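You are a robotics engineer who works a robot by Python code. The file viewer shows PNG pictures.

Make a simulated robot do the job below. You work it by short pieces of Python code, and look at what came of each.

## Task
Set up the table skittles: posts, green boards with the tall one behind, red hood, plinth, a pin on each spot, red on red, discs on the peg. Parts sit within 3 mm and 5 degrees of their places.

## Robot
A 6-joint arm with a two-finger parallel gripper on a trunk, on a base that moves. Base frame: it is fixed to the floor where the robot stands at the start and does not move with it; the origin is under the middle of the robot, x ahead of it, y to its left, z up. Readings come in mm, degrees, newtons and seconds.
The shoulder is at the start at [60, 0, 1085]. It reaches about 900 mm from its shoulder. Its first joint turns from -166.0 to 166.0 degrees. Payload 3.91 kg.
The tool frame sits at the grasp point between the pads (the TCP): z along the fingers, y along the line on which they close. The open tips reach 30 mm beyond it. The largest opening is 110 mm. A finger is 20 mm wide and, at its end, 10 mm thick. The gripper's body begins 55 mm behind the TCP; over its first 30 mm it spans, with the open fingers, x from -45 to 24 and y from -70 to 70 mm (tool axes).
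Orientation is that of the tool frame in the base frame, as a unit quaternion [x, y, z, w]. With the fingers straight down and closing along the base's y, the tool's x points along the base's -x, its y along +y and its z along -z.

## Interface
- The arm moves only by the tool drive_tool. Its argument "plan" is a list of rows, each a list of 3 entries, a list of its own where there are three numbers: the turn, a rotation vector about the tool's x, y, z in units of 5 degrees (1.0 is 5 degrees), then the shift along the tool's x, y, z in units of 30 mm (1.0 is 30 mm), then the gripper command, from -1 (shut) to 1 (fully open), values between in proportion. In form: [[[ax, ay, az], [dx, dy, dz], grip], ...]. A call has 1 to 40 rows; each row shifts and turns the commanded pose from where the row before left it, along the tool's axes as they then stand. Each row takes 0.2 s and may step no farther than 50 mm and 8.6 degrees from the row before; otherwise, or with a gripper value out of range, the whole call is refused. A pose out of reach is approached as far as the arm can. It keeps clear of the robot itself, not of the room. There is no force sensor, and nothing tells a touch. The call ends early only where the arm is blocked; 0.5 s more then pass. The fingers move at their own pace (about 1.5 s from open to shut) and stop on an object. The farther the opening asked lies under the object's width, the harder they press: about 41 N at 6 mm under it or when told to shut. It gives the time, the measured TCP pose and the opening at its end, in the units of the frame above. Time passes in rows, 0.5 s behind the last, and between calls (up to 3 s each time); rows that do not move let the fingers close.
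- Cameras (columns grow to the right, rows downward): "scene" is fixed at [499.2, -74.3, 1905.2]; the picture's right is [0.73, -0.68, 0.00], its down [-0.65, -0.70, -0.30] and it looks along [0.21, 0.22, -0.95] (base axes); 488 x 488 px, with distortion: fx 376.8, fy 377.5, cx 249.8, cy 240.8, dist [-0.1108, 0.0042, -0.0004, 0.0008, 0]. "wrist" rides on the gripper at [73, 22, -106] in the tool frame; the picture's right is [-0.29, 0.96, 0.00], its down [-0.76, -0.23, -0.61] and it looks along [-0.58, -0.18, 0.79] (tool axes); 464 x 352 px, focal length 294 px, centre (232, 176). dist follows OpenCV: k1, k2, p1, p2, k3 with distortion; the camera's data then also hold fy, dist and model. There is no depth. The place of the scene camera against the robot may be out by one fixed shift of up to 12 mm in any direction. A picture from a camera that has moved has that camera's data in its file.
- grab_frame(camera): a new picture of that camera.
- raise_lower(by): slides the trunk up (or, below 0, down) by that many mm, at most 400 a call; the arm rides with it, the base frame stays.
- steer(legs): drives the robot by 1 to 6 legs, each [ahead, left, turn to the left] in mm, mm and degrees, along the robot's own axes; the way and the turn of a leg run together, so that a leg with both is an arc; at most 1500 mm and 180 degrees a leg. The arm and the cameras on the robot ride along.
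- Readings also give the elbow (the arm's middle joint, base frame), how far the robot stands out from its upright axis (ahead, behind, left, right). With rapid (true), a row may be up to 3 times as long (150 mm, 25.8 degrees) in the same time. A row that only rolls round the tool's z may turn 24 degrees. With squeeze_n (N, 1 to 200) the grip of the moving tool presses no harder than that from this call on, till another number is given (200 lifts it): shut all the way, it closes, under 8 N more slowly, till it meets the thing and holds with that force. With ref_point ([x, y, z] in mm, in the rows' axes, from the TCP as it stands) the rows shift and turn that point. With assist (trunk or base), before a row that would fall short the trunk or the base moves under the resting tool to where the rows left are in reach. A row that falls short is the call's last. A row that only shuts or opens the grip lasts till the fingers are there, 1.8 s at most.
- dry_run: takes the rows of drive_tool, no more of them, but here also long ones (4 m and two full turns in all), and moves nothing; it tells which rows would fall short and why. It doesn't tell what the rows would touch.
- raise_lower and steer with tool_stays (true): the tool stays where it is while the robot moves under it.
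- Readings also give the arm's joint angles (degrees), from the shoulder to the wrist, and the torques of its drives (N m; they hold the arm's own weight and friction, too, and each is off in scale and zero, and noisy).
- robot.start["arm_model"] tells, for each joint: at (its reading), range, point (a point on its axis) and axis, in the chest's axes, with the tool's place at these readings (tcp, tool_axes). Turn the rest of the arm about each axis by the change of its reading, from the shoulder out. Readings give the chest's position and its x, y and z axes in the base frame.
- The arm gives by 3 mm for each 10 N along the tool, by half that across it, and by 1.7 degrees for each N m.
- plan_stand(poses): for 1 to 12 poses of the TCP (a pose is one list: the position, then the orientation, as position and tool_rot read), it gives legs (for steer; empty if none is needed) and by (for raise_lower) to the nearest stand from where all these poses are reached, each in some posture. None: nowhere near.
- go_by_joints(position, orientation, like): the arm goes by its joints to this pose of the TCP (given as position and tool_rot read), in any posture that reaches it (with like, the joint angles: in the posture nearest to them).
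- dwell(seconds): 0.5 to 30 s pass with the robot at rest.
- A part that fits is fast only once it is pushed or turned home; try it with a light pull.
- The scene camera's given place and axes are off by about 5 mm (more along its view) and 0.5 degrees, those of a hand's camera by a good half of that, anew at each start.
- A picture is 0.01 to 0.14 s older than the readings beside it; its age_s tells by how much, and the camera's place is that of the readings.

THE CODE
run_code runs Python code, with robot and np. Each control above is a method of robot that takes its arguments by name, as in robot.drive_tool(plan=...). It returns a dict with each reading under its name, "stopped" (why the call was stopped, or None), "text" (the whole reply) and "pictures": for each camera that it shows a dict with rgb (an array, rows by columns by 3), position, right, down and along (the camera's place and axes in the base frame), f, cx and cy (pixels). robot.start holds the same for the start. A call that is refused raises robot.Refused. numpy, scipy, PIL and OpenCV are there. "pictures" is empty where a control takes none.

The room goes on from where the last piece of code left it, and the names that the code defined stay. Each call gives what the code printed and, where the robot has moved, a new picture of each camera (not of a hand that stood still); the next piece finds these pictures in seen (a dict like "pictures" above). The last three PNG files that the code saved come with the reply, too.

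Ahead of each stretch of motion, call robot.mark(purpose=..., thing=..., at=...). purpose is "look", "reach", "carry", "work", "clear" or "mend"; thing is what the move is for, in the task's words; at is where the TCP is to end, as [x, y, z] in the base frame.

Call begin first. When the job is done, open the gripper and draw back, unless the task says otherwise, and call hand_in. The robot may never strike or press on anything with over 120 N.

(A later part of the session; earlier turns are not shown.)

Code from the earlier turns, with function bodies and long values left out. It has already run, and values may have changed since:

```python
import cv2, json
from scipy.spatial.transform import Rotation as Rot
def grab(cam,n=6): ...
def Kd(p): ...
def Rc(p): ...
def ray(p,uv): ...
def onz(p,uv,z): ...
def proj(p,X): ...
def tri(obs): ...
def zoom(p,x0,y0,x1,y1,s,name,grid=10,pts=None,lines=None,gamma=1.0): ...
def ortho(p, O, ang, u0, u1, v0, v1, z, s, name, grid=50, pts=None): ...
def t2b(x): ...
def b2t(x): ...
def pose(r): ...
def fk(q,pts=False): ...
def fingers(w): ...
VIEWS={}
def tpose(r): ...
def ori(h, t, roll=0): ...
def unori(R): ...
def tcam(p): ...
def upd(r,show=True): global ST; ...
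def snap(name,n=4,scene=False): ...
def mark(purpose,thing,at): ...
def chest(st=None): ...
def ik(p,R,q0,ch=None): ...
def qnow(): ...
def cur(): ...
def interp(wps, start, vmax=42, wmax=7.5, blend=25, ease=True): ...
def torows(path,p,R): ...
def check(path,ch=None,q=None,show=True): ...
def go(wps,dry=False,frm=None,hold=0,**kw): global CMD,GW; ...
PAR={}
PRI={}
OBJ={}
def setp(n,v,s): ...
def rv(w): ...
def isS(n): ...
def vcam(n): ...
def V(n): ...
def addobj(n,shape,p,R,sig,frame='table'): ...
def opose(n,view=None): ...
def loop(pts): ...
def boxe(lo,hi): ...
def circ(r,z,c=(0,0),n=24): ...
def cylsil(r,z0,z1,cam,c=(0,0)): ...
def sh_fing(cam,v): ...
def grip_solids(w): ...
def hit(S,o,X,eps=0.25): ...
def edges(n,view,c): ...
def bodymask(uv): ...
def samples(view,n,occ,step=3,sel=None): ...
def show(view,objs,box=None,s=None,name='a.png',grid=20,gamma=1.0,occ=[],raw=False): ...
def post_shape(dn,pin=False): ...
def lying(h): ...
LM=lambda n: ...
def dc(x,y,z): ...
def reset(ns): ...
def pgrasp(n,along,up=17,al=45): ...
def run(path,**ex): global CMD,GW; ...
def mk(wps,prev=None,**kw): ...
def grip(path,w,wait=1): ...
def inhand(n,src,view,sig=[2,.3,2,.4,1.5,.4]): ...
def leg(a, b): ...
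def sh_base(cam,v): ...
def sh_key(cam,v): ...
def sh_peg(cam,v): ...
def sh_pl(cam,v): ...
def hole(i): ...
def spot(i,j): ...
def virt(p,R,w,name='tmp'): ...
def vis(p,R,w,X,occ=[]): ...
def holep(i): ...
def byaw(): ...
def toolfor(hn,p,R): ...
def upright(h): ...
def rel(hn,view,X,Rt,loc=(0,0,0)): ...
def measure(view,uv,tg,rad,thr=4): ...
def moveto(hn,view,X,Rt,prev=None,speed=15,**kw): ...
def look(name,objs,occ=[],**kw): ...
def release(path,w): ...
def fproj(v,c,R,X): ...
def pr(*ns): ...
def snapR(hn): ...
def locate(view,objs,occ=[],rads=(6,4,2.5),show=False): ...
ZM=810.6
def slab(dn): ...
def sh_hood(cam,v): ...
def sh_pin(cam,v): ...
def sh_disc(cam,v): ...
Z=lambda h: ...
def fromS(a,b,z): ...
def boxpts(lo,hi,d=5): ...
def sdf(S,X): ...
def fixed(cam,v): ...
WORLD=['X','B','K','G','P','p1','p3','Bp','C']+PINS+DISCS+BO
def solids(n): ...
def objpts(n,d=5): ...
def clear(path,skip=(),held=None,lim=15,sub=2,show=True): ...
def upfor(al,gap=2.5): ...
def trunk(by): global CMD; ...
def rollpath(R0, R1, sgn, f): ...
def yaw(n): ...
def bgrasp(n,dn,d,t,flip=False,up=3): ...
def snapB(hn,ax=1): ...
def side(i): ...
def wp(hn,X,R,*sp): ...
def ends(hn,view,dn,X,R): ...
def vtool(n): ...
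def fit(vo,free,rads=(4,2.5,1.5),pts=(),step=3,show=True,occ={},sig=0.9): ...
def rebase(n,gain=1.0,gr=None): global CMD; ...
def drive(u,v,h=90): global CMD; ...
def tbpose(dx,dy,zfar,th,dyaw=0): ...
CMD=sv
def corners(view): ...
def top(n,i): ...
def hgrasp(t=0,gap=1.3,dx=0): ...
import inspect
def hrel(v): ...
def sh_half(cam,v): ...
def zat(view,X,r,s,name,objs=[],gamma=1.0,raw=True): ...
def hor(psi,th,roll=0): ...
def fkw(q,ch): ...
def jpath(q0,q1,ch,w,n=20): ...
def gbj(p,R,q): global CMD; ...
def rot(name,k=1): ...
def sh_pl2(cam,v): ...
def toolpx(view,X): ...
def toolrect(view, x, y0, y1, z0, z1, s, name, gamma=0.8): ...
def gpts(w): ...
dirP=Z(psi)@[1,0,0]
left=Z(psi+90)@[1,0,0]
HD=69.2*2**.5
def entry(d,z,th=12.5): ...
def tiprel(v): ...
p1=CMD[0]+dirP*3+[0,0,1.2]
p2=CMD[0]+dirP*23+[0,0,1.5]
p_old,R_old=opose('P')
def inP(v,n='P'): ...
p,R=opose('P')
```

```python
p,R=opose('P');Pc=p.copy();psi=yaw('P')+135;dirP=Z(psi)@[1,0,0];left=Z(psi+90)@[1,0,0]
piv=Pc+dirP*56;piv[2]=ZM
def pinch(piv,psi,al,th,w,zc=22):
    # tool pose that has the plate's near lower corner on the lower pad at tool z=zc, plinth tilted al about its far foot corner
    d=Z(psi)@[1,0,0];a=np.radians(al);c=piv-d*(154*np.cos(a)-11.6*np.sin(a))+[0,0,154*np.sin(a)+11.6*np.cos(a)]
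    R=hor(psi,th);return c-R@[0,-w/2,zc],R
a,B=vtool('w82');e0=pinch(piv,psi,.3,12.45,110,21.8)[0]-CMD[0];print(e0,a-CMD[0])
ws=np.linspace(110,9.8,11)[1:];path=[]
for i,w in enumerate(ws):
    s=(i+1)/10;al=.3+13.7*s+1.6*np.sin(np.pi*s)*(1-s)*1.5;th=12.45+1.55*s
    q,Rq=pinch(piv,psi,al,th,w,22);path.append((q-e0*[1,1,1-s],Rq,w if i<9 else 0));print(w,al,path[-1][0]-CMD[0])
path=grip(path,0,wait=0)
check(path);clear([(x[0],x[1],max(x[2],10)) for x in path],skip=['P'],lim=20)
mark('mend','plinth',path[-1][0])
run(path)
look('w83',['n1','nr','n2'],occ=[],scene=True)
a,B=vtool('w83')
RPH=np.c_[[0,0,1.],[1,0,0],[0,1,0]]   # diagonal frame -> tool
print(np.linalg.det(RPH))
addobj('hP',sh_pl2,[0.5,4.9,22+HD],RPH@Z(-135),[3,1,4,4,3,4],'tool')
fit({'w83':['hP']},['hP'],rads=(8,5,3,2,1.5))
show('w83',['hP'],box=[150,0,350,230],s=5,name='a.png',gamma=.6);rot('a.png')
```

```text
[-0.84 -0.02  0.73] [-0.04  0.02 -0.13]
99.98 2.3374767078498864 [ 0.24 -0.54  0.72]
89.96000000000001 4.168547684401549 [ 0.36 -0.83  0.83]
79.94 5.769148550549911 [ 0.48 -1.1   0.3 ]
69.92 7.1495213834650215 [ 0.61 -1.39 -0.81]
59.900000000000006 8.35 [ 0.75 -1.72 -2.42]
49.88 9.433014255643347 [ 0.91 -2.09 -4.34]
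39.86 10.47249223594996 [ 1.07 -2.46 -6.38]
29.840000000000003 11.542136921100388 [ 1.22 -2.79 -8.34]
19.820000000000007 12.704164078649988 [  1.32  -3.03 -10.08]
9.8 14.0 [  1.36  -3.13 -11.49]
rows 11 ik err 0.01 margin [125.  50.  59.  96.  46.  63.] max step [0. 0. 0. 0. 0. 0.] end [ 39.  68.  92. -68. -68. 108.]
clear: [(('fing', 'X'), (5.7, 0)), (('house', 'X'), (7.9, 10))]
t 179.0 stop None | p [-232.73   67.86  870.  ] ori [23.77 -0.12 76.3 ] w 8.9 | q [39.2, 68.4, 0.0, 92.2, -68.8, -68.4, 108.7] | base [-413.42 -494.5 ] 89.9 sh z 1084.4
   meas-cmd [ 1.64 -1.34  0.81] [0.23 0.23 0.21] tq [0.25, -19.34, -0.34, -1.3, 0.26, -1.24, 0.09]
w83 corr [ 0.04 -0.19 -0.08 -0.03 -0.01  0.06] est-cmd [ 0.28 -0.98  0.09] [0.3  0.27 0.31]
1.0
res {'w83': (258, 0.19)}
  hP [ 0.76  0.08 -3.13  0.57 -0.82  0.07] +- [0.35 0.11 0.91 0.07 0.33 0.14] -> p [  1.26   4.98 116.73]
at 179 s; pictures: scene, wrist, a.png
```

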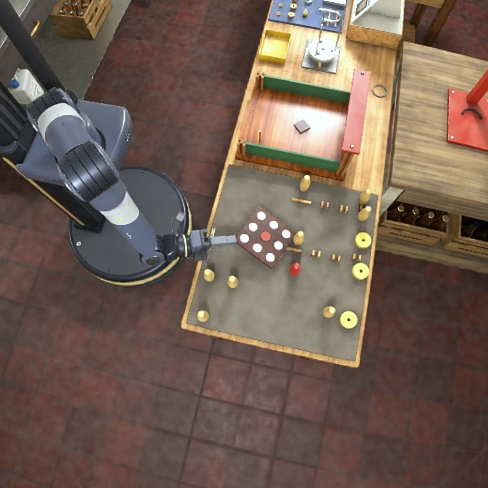

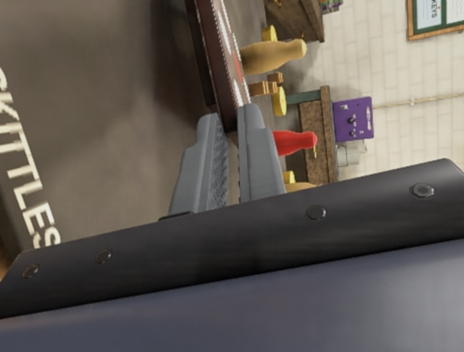

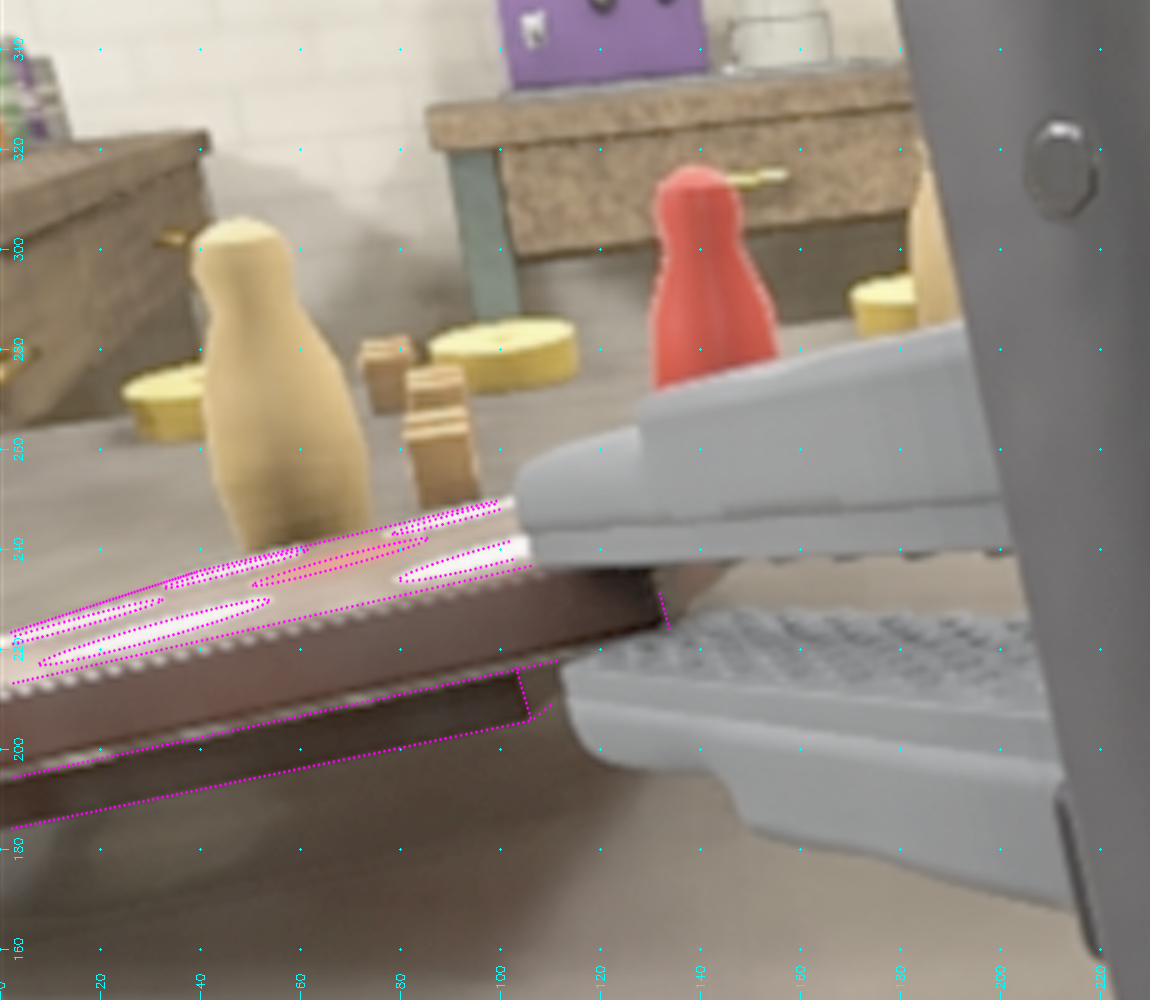

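```python
WORLD.remove('P')
def pP(v):
    p,R=opose('hP',v);D=R@Z(135)
    pl,Rl=opose('hP');Dl=Rl@Z(135);print(' corner in tool',pl+Dl@[-HD,0,-4.9],'rot',np.degrees(Rot.from_matrix(Dl@RPH.T).as_rotvec()),'| far foot',p+D@[56,0,-21.4],'far corner',p+D@[HD,0,-9.8])
pP('w83')
mark('carry','plinth',[-689,105,878])
run(mk([(CMD[0]-dirP*8+[0,0,3],CMD[1],0,8),(CMD[0]-dirP*22+[-8,0,14],CMD[1],0,10)]))
look('w84',['n1','nr','n2'],occ=['hP'],scene=True)
o=PAR['hP'].copy();fit({'w84':['hP']},['hP'],rads=(8,5,3,2,1.5));pP('w84')
show('w84',['hP'],box=[150,0,350,230],s=5,name='a.png',gamma=.6);rot('a.png')
```

```text
corner in tool [ 2.68  1.05 18.84] rot [ 0.57 -0.82  0.07] | far foot [-300.88  217.64  812.16] far corner [-317.89  257.61  813.15]
t 180.1 stop None | p [-233.34   46.89  883.8 ] ori [23.74 -0.1  75.82] w 8.9 | q [41.1, 65.2, 0.0, 96.4, -70.4, -68.8, 107.9] | base [-413.42 -494.5 ] 89.9 sh z 1084.4
   meas-cmd [ 0.23 -2.14  0.61] [-0.21  0.02  0.18] tq [0.16, -19.79, -0.07, -1.63, 0.36, -1.91, 0.07]
w84 corr [ 1.45 -0.5   0.13 -0.01 -0.01 -0.03] est-cmd [-0.2  -1.35  0.26] [-0.28  0.05  0.18]
res {'w84': (260, 0.2)}
  hP [ 0.72  0.12 -3.39  0.56 -0.91  0.07] +- [0.36 0.11 0.91 0.07 0.34 0.14] -> p [  1.22   5.02 116.48]
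 corner in tool [ 2.78  1.08 18.58] rot [ 0.56 -0.91  0.07] | far foot [-299.8   196.5   824.67] far corner [-316.66  236.53  825.2 ]
at 180 s; pictures: scene, wrist, a.png
```

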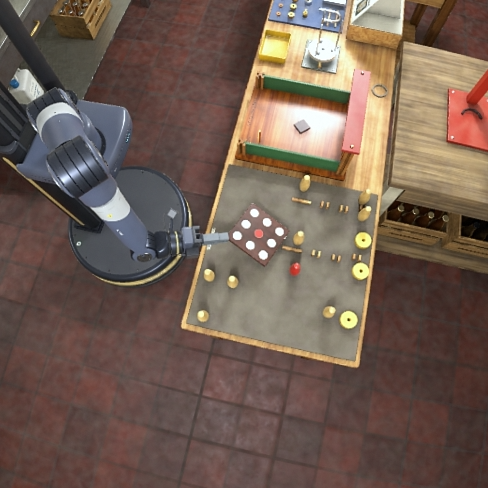

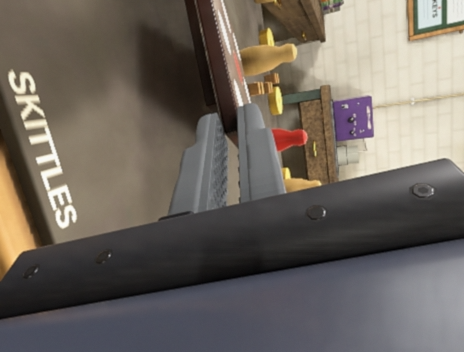

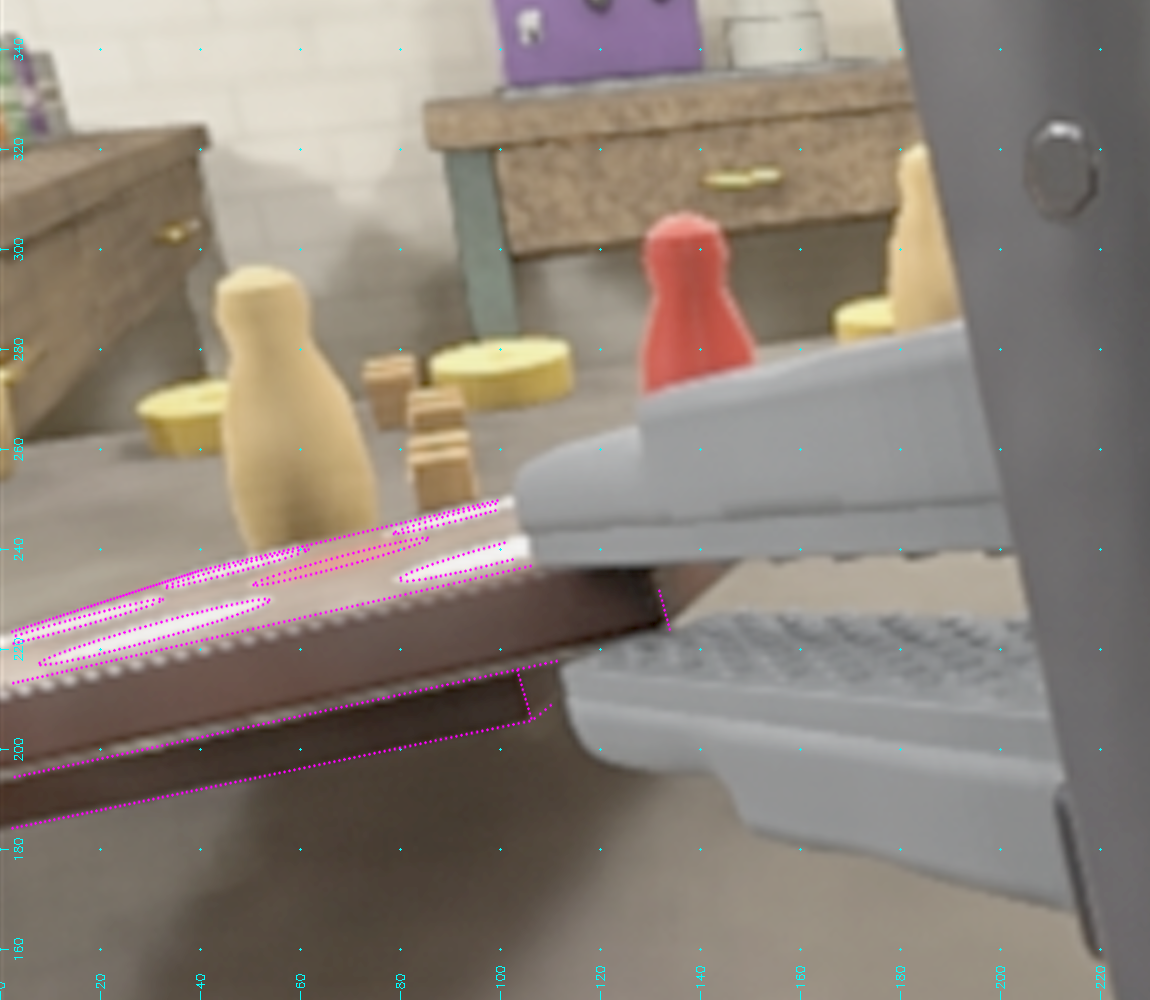

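```python
def sh_spots(cam,v):
    h,p,r,_=PAR['dP'];E=[]
    for i in(-1,0,1):
        for j in(-1,0,1): E+=circ(r,0,(i*p,j*p),16)
    return E,[('b',[-h,-h,-9],[h,h,-.01])]
def scn(view,p,R,sig=[4,4,.01,.01,.01,2],show_=False,occ=[]):
    addobj('tmpP',sh_spots,p,R,sig);fit({view:['tmpP']},['tmpP'],rads=(2,2,1.5,1),show=False,occ={view:occ});q,Rq=opose('tmpP')
    print(view,'scene-minus-model',q-p,np.degrees(Rot.from_matrix(Rq@R.T).as_rotvec()));return q-p
scn('Sw79',*opose('P0'));scn('Sw82',*opose('P'));scn('Sw83',*opose('hP','w83'));scn('Sw84',*opose('hP','w84'))
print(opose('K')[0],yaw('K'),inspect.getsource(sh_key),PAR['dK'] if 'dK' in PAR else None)
pk,Rk=opose('K');addobj('tmpK',OBJ['K']['shape'],pk,Rk,[3,3,.01,.01,.01,2])
for v in('Sw76','Sw78','Sw80','Sw84'):
    PAR['tmpK'][:]=0;fit({v:['tmpK']},['tmpK'],rads=(2,1.5,1),show=False);print(v,PAR['tmpK'])
show('Sw84',['K'],s=20,name='a.png',raw=True)
```

```text
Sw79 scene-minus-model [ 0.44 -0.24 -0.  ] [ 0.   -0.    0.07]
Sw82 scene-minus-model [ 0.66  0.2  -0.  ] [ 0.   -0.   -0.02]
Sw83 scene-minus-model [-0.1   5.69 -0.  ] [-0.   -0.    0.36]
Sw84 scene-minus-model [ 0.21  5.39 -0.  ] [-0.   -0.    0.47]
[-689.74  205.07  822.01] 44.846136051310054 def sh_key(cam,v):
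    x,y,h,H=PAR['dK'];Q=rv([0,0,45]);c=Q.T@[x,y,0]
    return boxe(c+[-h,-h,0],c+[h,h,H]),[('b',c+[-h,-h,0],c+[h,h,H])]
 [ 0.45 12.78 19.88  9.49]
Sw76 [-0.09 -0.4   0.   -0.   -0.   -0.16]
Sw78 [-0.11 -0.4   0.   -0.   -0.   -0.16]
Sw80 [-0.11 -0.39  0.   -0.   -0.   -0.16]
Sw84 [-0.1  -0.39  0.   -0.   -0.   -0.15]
at 180 s; pictures: a.png
```

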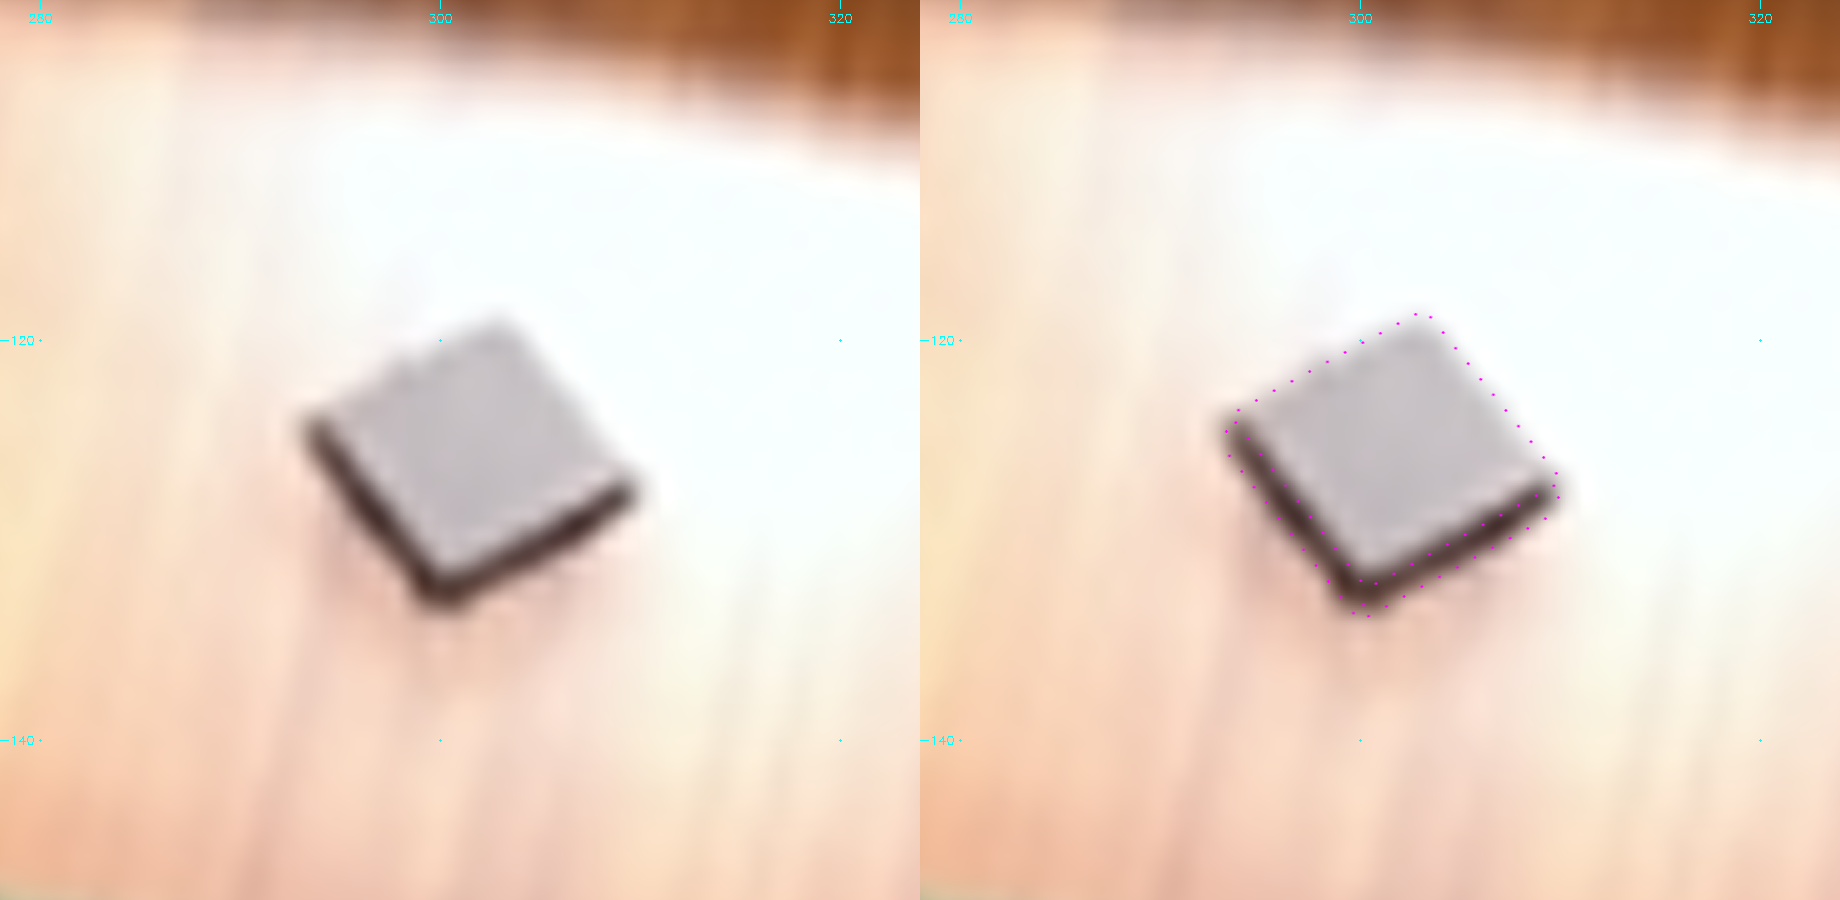

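```python
PAR['dF'][:]=[39.6,21.4,9.6,69.2]
def sh_pl3(cam,v):
    h,p,r,_=PAR['dP'];f,H,T,h=PAR['dF'];E=[];b=boxe([-f,-f,-H],[f,f,-T]);E+=b[:4]+b[8:]
    g=h-1.;E+=loop(np.array([[-g,-g,0],[g,-g,0],[g,g,0],[-g,g,0]]))
    for i in(-1,0,1):
        for j in(-1,0,1): E+=circ(r,0,(i*p,j*p),16)
    return E,[('b',[-g,-g,-T],[g,g,0]),('b',[-f,-f,-H],[f,f,-T])]
OBJ['hP']['shape']=sh_pl3
nE=len(sh_pl3(None,None)[0]);SP=range(12,nE)
a,B=vtool('w84');PAR['hP'][:3]+=B.T@[-.3,5.2,0]
fit({'w83':['hP'],'w84':['hP'],'Sw83':[('hP',SP)],'Sw84':[('hP',SP)]},['hP','v_w83','v_w84'],rads=(2,1.5,1));pP('w84')
upd(robot.dwell(seconds=3));snap('w85',scene=True)
A=VIEWS['w84']['rgb'].astype(np.float32).mean(2);Bm=VIEWS['w85']['rgb'].astype(np.float32).mean(2)
M=np.eye(2,3,dtype=np.float32);msk=np.zeros(A.shape,np.uint8);cv2.fillPoly(msk,[np.array([[184,2],[220,2],[247,98],[205,108]])],1)
cc,M=cv2.findTransformECC(A,Bm,M,cv2.MOTION_TRANSLATION,(3,100,1e-6),msk,1);print(cc,M)
OBJ['hP']['shape']=sh_pl2
show('w85',['hP'],box=[190,80,260,160],s=13,name='a.png',gamma=.5);rot('a.png')
show('Sw85',['hP'],box=[205,195,300,275],s=11,name='b.png')
```

```text
res {'w83': (181, 0.49), 'w84': (177, 0.47), 'Sw83': (144, 0.11), 'Sw84': (144, 0.1)}
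  hP [-1.12  0.8   1.99  1.22 -0.42  0.33] +- [0.3  0.07 0.45 0.07 0.24 0.16] -> p [ -0.62   5.7  121.85]
  v_w83 [ 0.44 -0.19  0.37  0.    0.    0.01] +- [0.37 0.44 0.53 0.08 0.08 0.08] 
  v_w84 [ 1.62 -0.71 -0.   -0.01 -0.01 -0.02] +- [0.37 0.44 0.53 0.08 0.08 0.08] 
 corner in tool [ 0.12  2.89 23.91] rot [ 1.22 -0.42  0.33] | far foot [-300.52  201.32  823.3 ] far corner [-317.68  241.23  823.31]
t 183.1 stop None | p [-233.73   46.68  883.5 ] ori [23.74 -0.1  75.82] w 8.9 | q [41.1, 65.3, 0.0, 96.5, -70.3, -68.8, 107.8] | base [-413.42 -494.5 ] 89.9 sh z 1084.4
0.9981607796709022 [[ 1.    0.   -0.04]
 [ 0.    1.    0.61]]
at 183 s; pictures: scene, wrist, a.png, b.png
```

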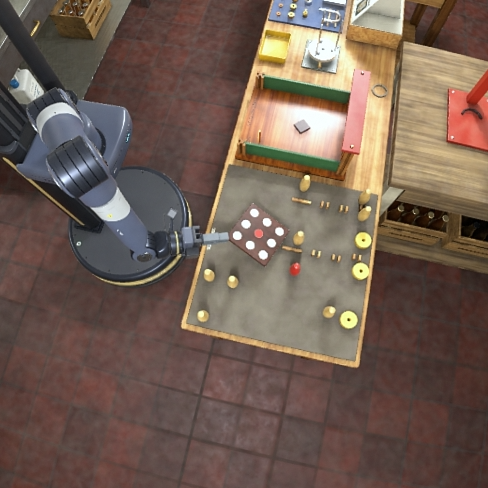

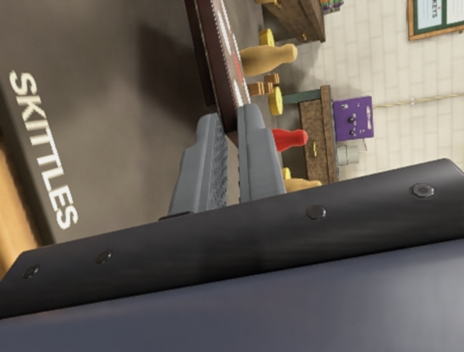

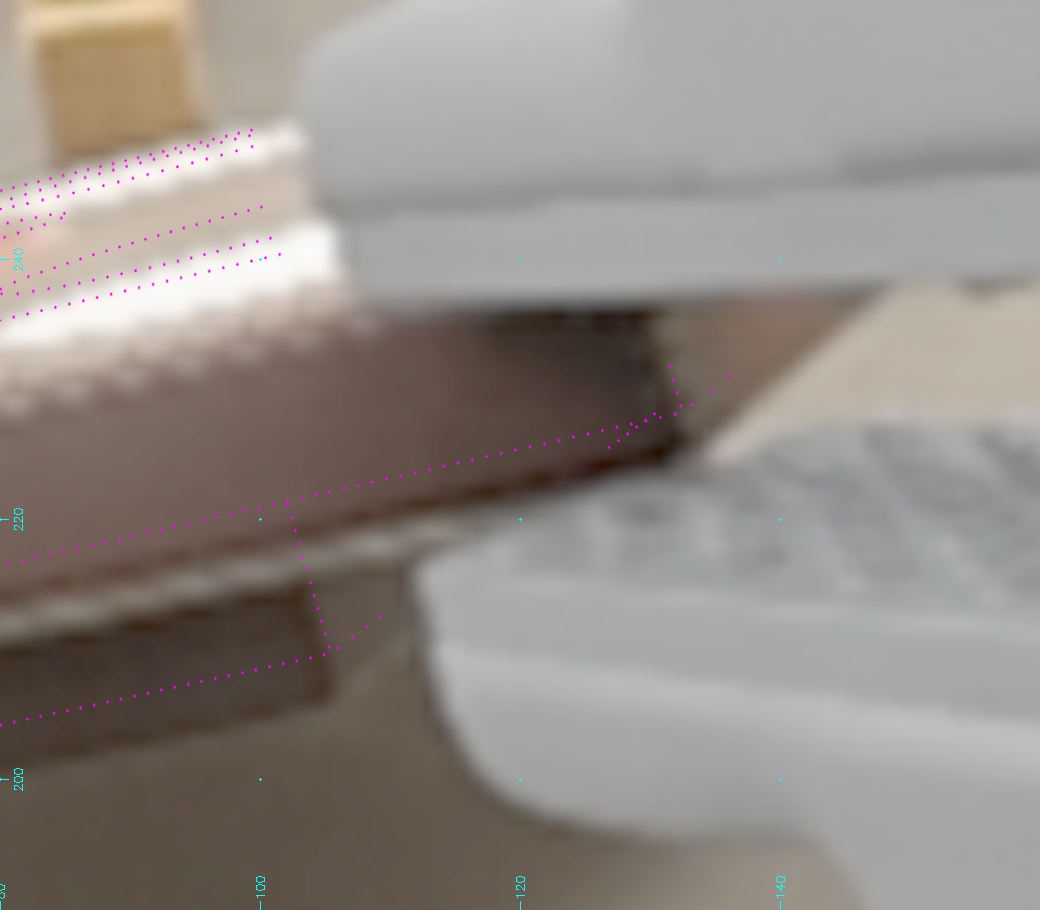

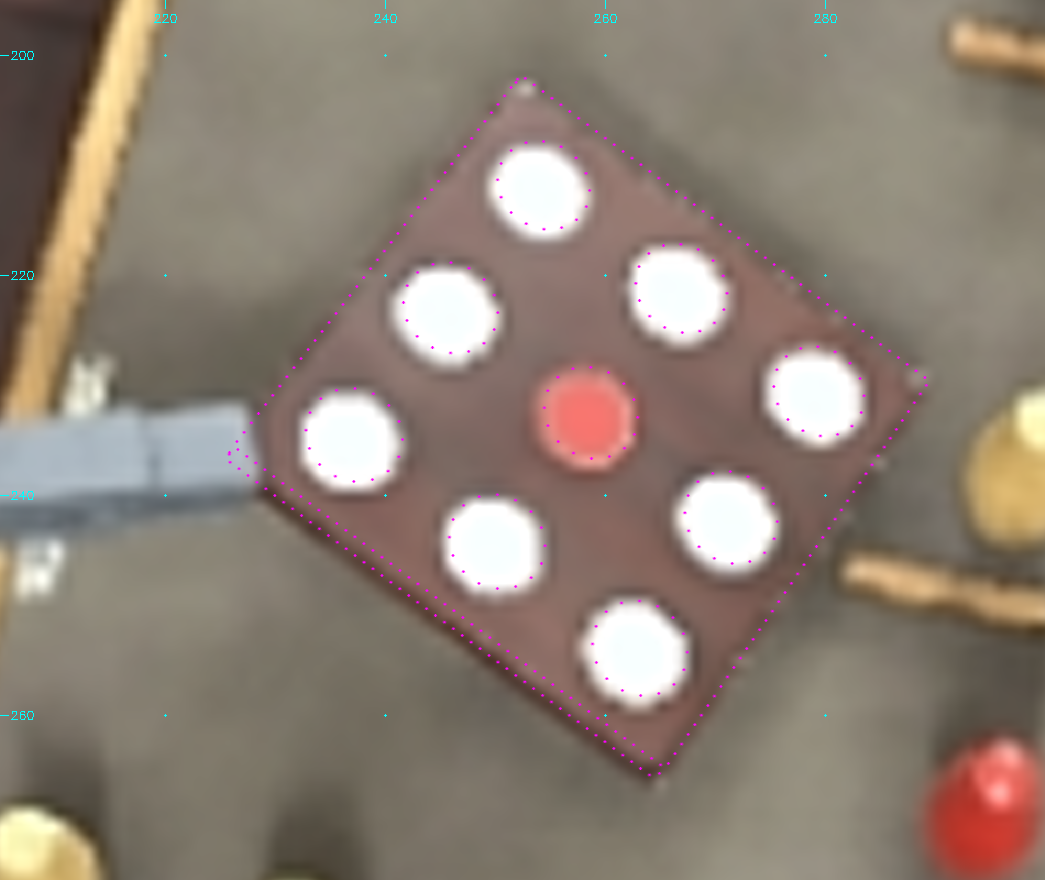

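```python
p,R=opose('hP','w84')
d84=scn('Sw84',p,R);d85=scn('Sw85',p,R);print(d85-d84)
OBJ['hP']['p']=np.array([-0.4,4.3,23.5+HD]);OBJ['hP']['R']=rv([.4,-.4,.1])@RPH@Z(-135);setp('hP',np.zeros(6),np.array([2,.3,3,.7,2,1]))
OBJ['hP']['shape']=sh_spots
for v in('w84','w85'):
    vtool(v);PAR['hP'][:]=0
    fit({v:['hP']},['hP'],rads=(2,1.5,1));pP(v)
OBJ['hP']['shape']=sh_pl2
show('w85',['hP'],box=[175,0,265,160],s=8,name='a.png',gamma=.6);rot('a.png')
d=(VIEWS['w85']['rgb'].astype(int)-VIEWS['w84']['rgb'].astype(int))*4+128
zoom(d.clip(0,255).astype(np.uint8),175,0,265,160,8,'b.png');rot('b.png')
```

```text
Sw84 scene-minus-model [ 0.3  -0.01 -0.  ] [ 0.   -0.    0.14]
Sw85 scene-minus-model [ 0.04 -0.23 -0.  ] [ 0.   -0.    0.17]
[-0.26 -0.22 -0.  ]
res {'w84': (108, 0.25)}
  hP [ 0.12  0.34  2.24 -0.06 -0.2  -0.02] +- [0.58 0.16 2.14 0.11 0.52 0.22] -> p [ -0.28   4.64 123.6 ]
 corner in tool [ 0.76  0.32 25.72] rot [ 0.34 -0.6   0.08] | far foot [-301.37  203.11  822.6 ] far corner [-318.45  243.05  823.29]
res {'w85': (109, 0.25)}
  hP [ 0.09  0.28  1.8  -0.   -0.28 -0.05] +- [0.6  0.17 2.16 0.11 0.54 0.22] -> p [ -0.31   4.58 123.17]
 corner in tool [ 0.86  0.36 25.28] rot [ 0.4  -0.68  0.05] | far foot [-303.09  203.26  822.45] far corner [-320.14  243.21  823.12]
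at 183 s; pictures: a.png, b.png
```

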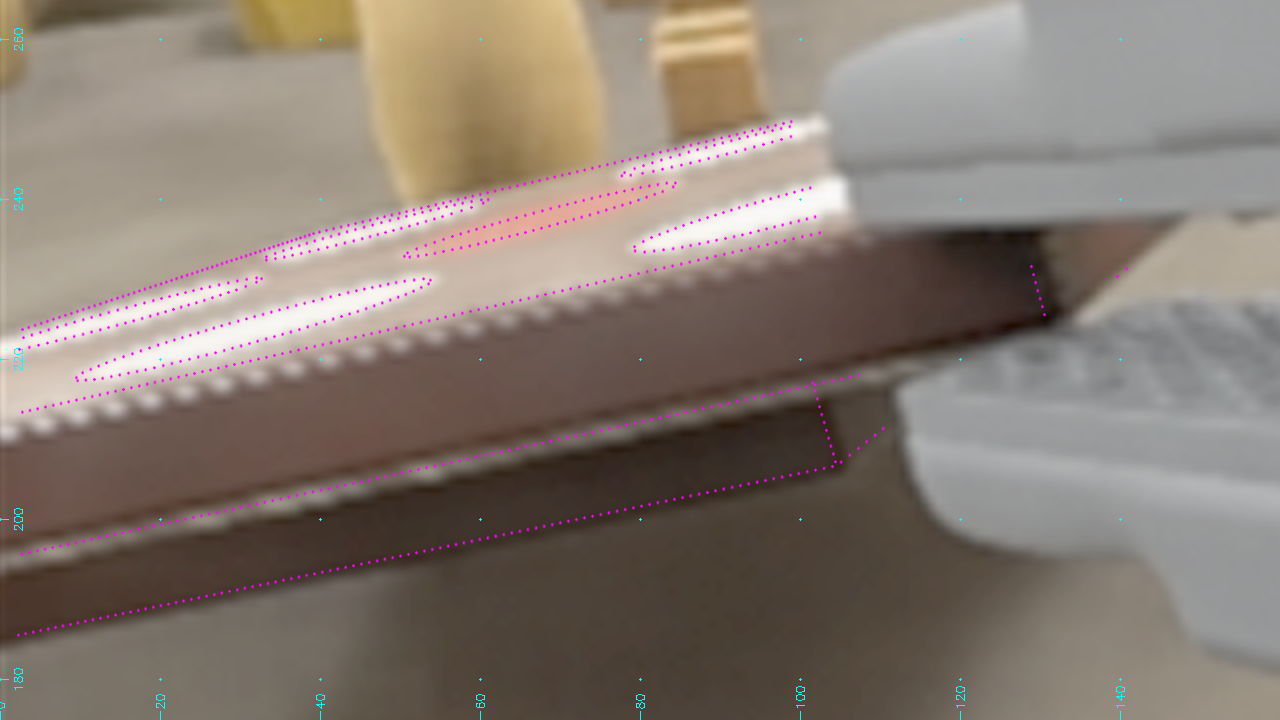

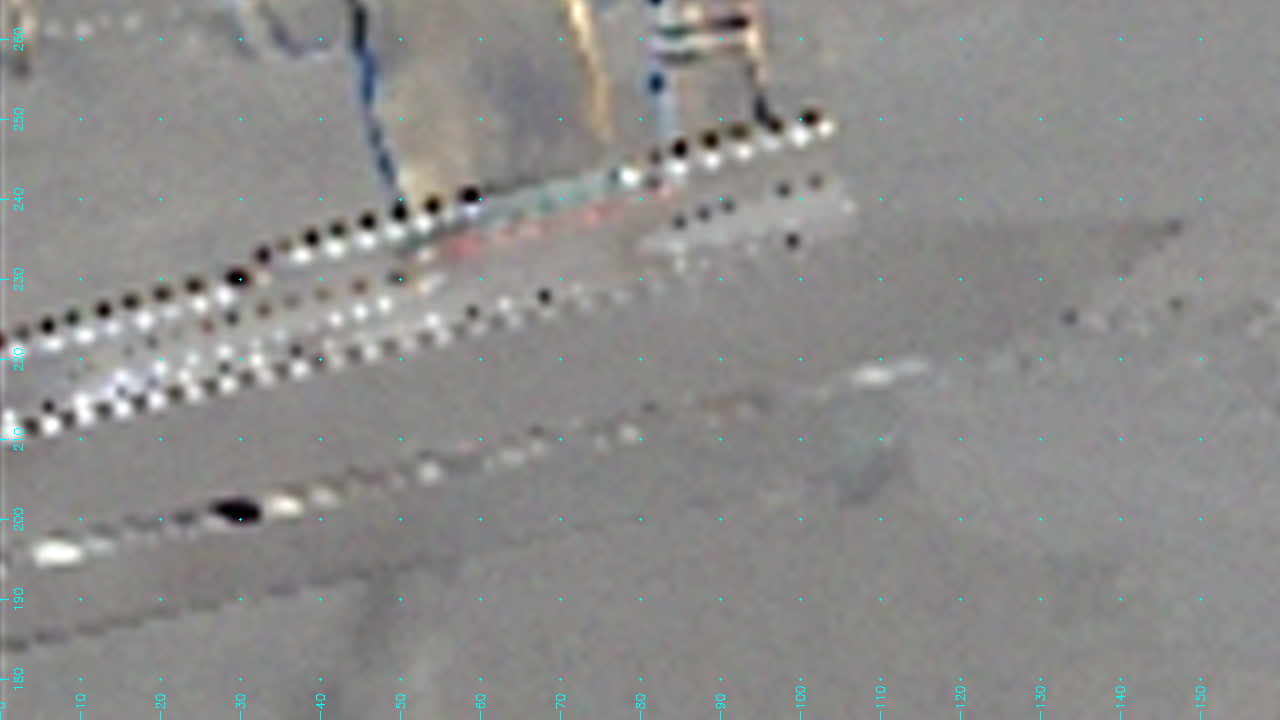

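```python
OBJ['hP']['p']=np.array([0.2,4.65,24.0+HD]);OBJ['hP']['R']=rv([.4,-.5,.05])@RPH@Z(-135);setp('hP',np.zeros(6),np.array([1,.3,.6,.5,1,.6]))
OBJ['hP']['shape']=sh_spots;fit({'w85':['hP']},['hP'],rads=(1.5,1));pP('w85');OBJ['hP']['shape']=sh_pl2
KC=opose('B')[0]+Z(byaw())@[0.45,12.78,0];KC[2]=822;psiK=90+byaw();dK=Z(psiK)@[1,0,0];PIV=KC+dK*56;print(KC,psiK)
def plpose(piv,psi,al):
    D=Z(psi)@rv([0,al,0]);return np.array(piv,float)-D@[56,0,-21.4],D@Z(-135)
def pw(piv,psi,al,*sp): return wp('hP',*plpose(piv,psi,al),*sp)
AL=13.6
path=mk([pw([-312,196,850],112,14.4,14),pw([-360,200,903],108,14,24),pw([-480,228,908],100,AL,28),pw([-660,262,906],91.5,AL,28),pw(PIV+dK*3+[0,0,72],psiK,AL,20),pw(PIV+dK*3+[0,0,16],psiK,AL,20)])
check(path);clear(path,held='hP',lim=35)
pe,Re=toolfor('hP',*plpose(PIV,psiK,AL));print(pe);clear([(pe,Re,9)]*2,held='hP',lim=35)
print(robot.dry_run(plan=torows(path,*CMD))['text'])
```

```text
res {'w85': (109, 0.22)}
  hP [-0.13  0.08  0.02 -0.   -0.15 -0.06] +- [0.4  0.1  0.59 0.1  0.5  0.2 ] -> p [  0.07   4.73 121.88]
 corner in tool [ 1.17  0.51 23.99] rot [ 0.4  -0.65 -0.01] | far foot [-302.96  202.    822.91] far corner [-320.04  241.93  823.58]
[-689.26  217.85  822.  ] 89.84615525919787
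rows 24 ik err 0.01 margin [123.  52.  33.  95.  46.  65.] max step [6. 3. 4. 8. 1. 4.] end [-39.  66.  89.  45. -58.  72.]
clear: [(('held', 'K'), (13.6, 23)), (('held', 'B'), (16.1, 23)), (('held', 'X'), (18.9, 0)), (('held', 'n1'), (19.5, 0)), (('held', 'n0'), (19.9, 9.5)), (('house', 'B'), (21.3, 23)), (('held', 'sR'), (28.5, 13.5)), (('house', 'X'), (32.5, 0)), (('held', 'sL'), (33.7, 23)), (('house', 'p0'), (34.3, 15.5))]
[-688.12  104.72  879.2 ]
clear: [(('held', 'K'), (-1.2, 1)), (('held', 'B'), (0.1, 1)), (('house', 'B'), (5.3, 1)), (('held', 'X'), (17.0, 1)), (('house', 'X'), (22.4, 0)), (('held', 'sL'), (33.6, 1)), (('held', 'sR'), (33.9, 1))]
every row is in reach
at 183 s; pictures: scene, wrist
```

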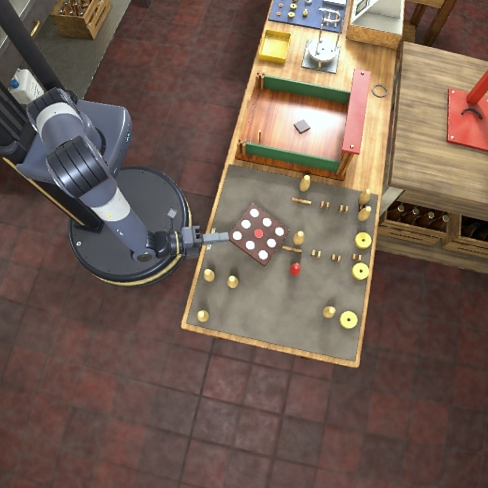

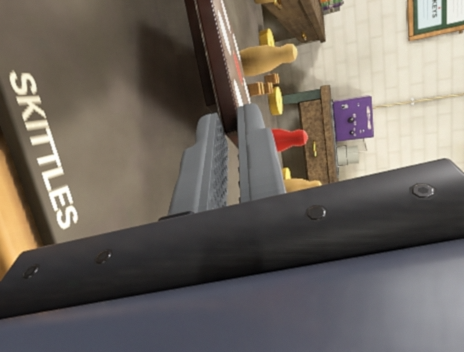

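```python
mark('carry','plinth',pe)
run(path)
look('w86',[],scene=True)
show('w86',['K','hP','sB','sR','p2','G','hood'],box=[60,0,400,260],s=3.6,name='a.png',gamma=.7);rot('a.png')
show('Sw86',['hP'],box=[240,80,350,170],s=10,name='b.png')
```

```text
t 188.9 stop None | p [-687.3   106.64  895.7 ] ori [ 0.44  0.03 76.88] w 8.9 | q [-38.7, 65.7, 0.0, 89.3, 45.0, -58.0, 72.3] | base [-413.42 -494.5 ] 89.9 sh z 1083.4
   meas-cmd [ 0.81 -1.08  0.5 ] [ 0.08 -0.19 -0.03] tq [0.08, -22.03, -0.12, -2.47, -0.57, -1.72, 0.05]
w86 corr [ 0.15 -0.65  0.19  0.    0.    0.  ] est-cmd [ 0.66 -0.42  0.31] [-0.06 -0.03  0.07]
at 189 s; pictures: scene, wrist, a.png, b.png
```

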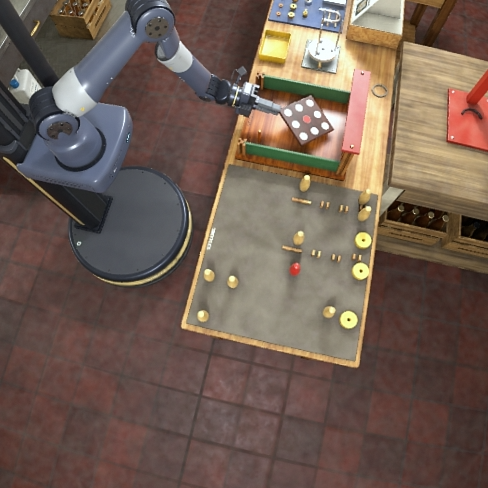

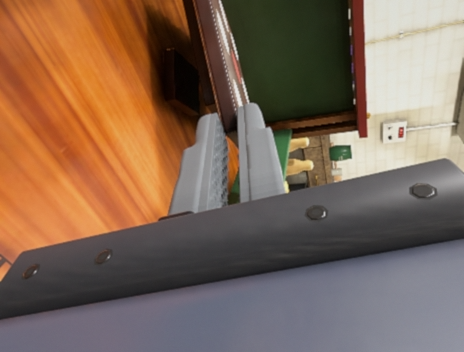

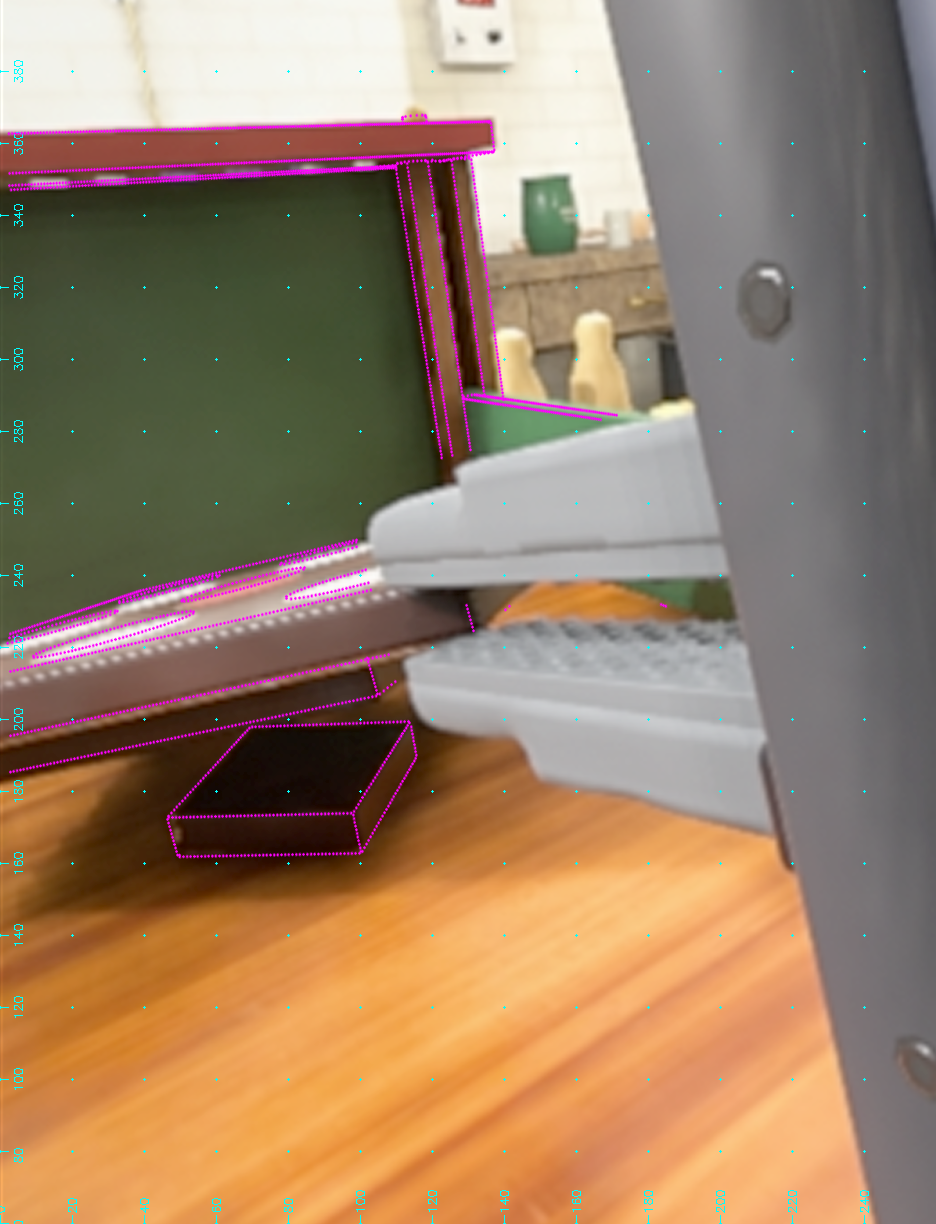

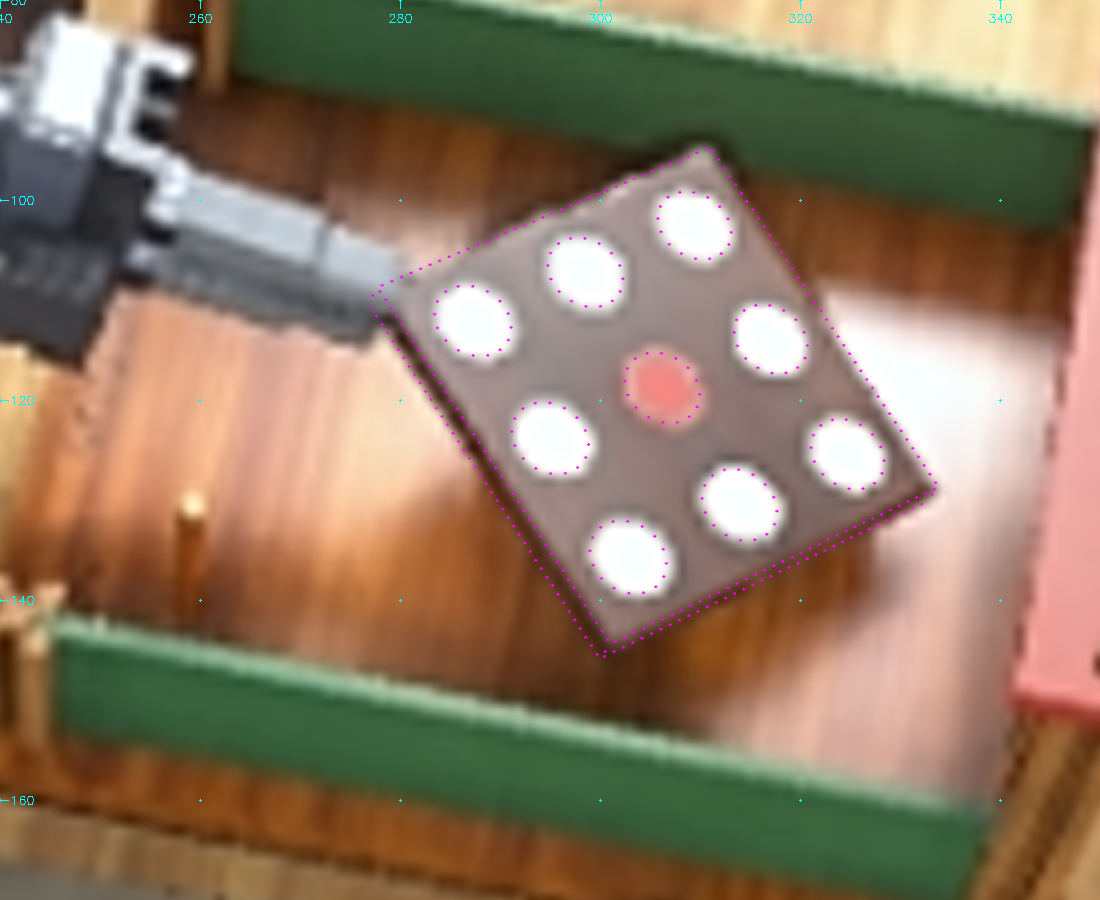

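```python
locate('w86',['K','p2','sR'],occ=['hP','hood','sB'],show=True)
OBJ['hP']['shape']=sh_spots;fit({'w86':['hP']},['hP'],rads=(2,1.5,1));OBJ['hP']['shape']=sh_pl2;pP('w86')
def prel(v):
    p,R=opose('hP',v);D=R@Z(135);s=p+D@[29.2,0,-21.4]
    print(' pivot err',p+D@[56,0,-21.4]-PIV,'socket far corner vs key corner',s-(KC+dK*28.1),'rot',np.degrees(Rot.from_matrix(Z(-psiK)@D).as_euler('ZYX')))
prel('w86');scn('Sw86',*opose('hP','w86'))
print('est-cmd',vtool('w86')[0]-CMD[0],np.degrees(Rot.from_matrix(vtool('w86')[1]@CMD[1].T).as_rotvec()))
zoom(VIEWS['w86'],335,70,380,150,14,'a.png',grid=0,gamma=.6);rot('a.png')
show('w86',['K','hP'],box=[150,0,260,150],s=8,name='b.png',gamma=.55);rot('b.png')
```

```text
res {'w86': (269, 0.33)}
  v_w86 [-0.04 -0.13 -0.24 -0.08  0.12 -0.06] +- [0.27 0.38 0.29 0.07 0.06 0.06] 
res {'w86': (108, 0.35)}
  hP [ 0.08 -0.46 -0.14  0.28 -0.15 -0.57] +- [0.42 0.11 0.59 0.12 0.53 0.23] -> p [  0.28   4.19 121.72]
 corner in tool [ 1.36  0.44 23.81] rot [ 0.68 -0.65 -0.52] | far foot [-688.78  276.36  836.76] far corner [-688.76  319.79  837.88]
 pivot err [ 0.33  2.52 14.76] socket far corner vs key corner [ 0.35  4.41 21.25] rot [ 0.02 14.01 -0.43]
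Sw86 scene-minus-model [-0.26  0.4  -0.  ] [-0.    0.    0.45]
est-cmd [ 0.47  0.1  -0.12] [-0.14  0.08  0.01]
at 189 s; pictures: a.png, b.png
```

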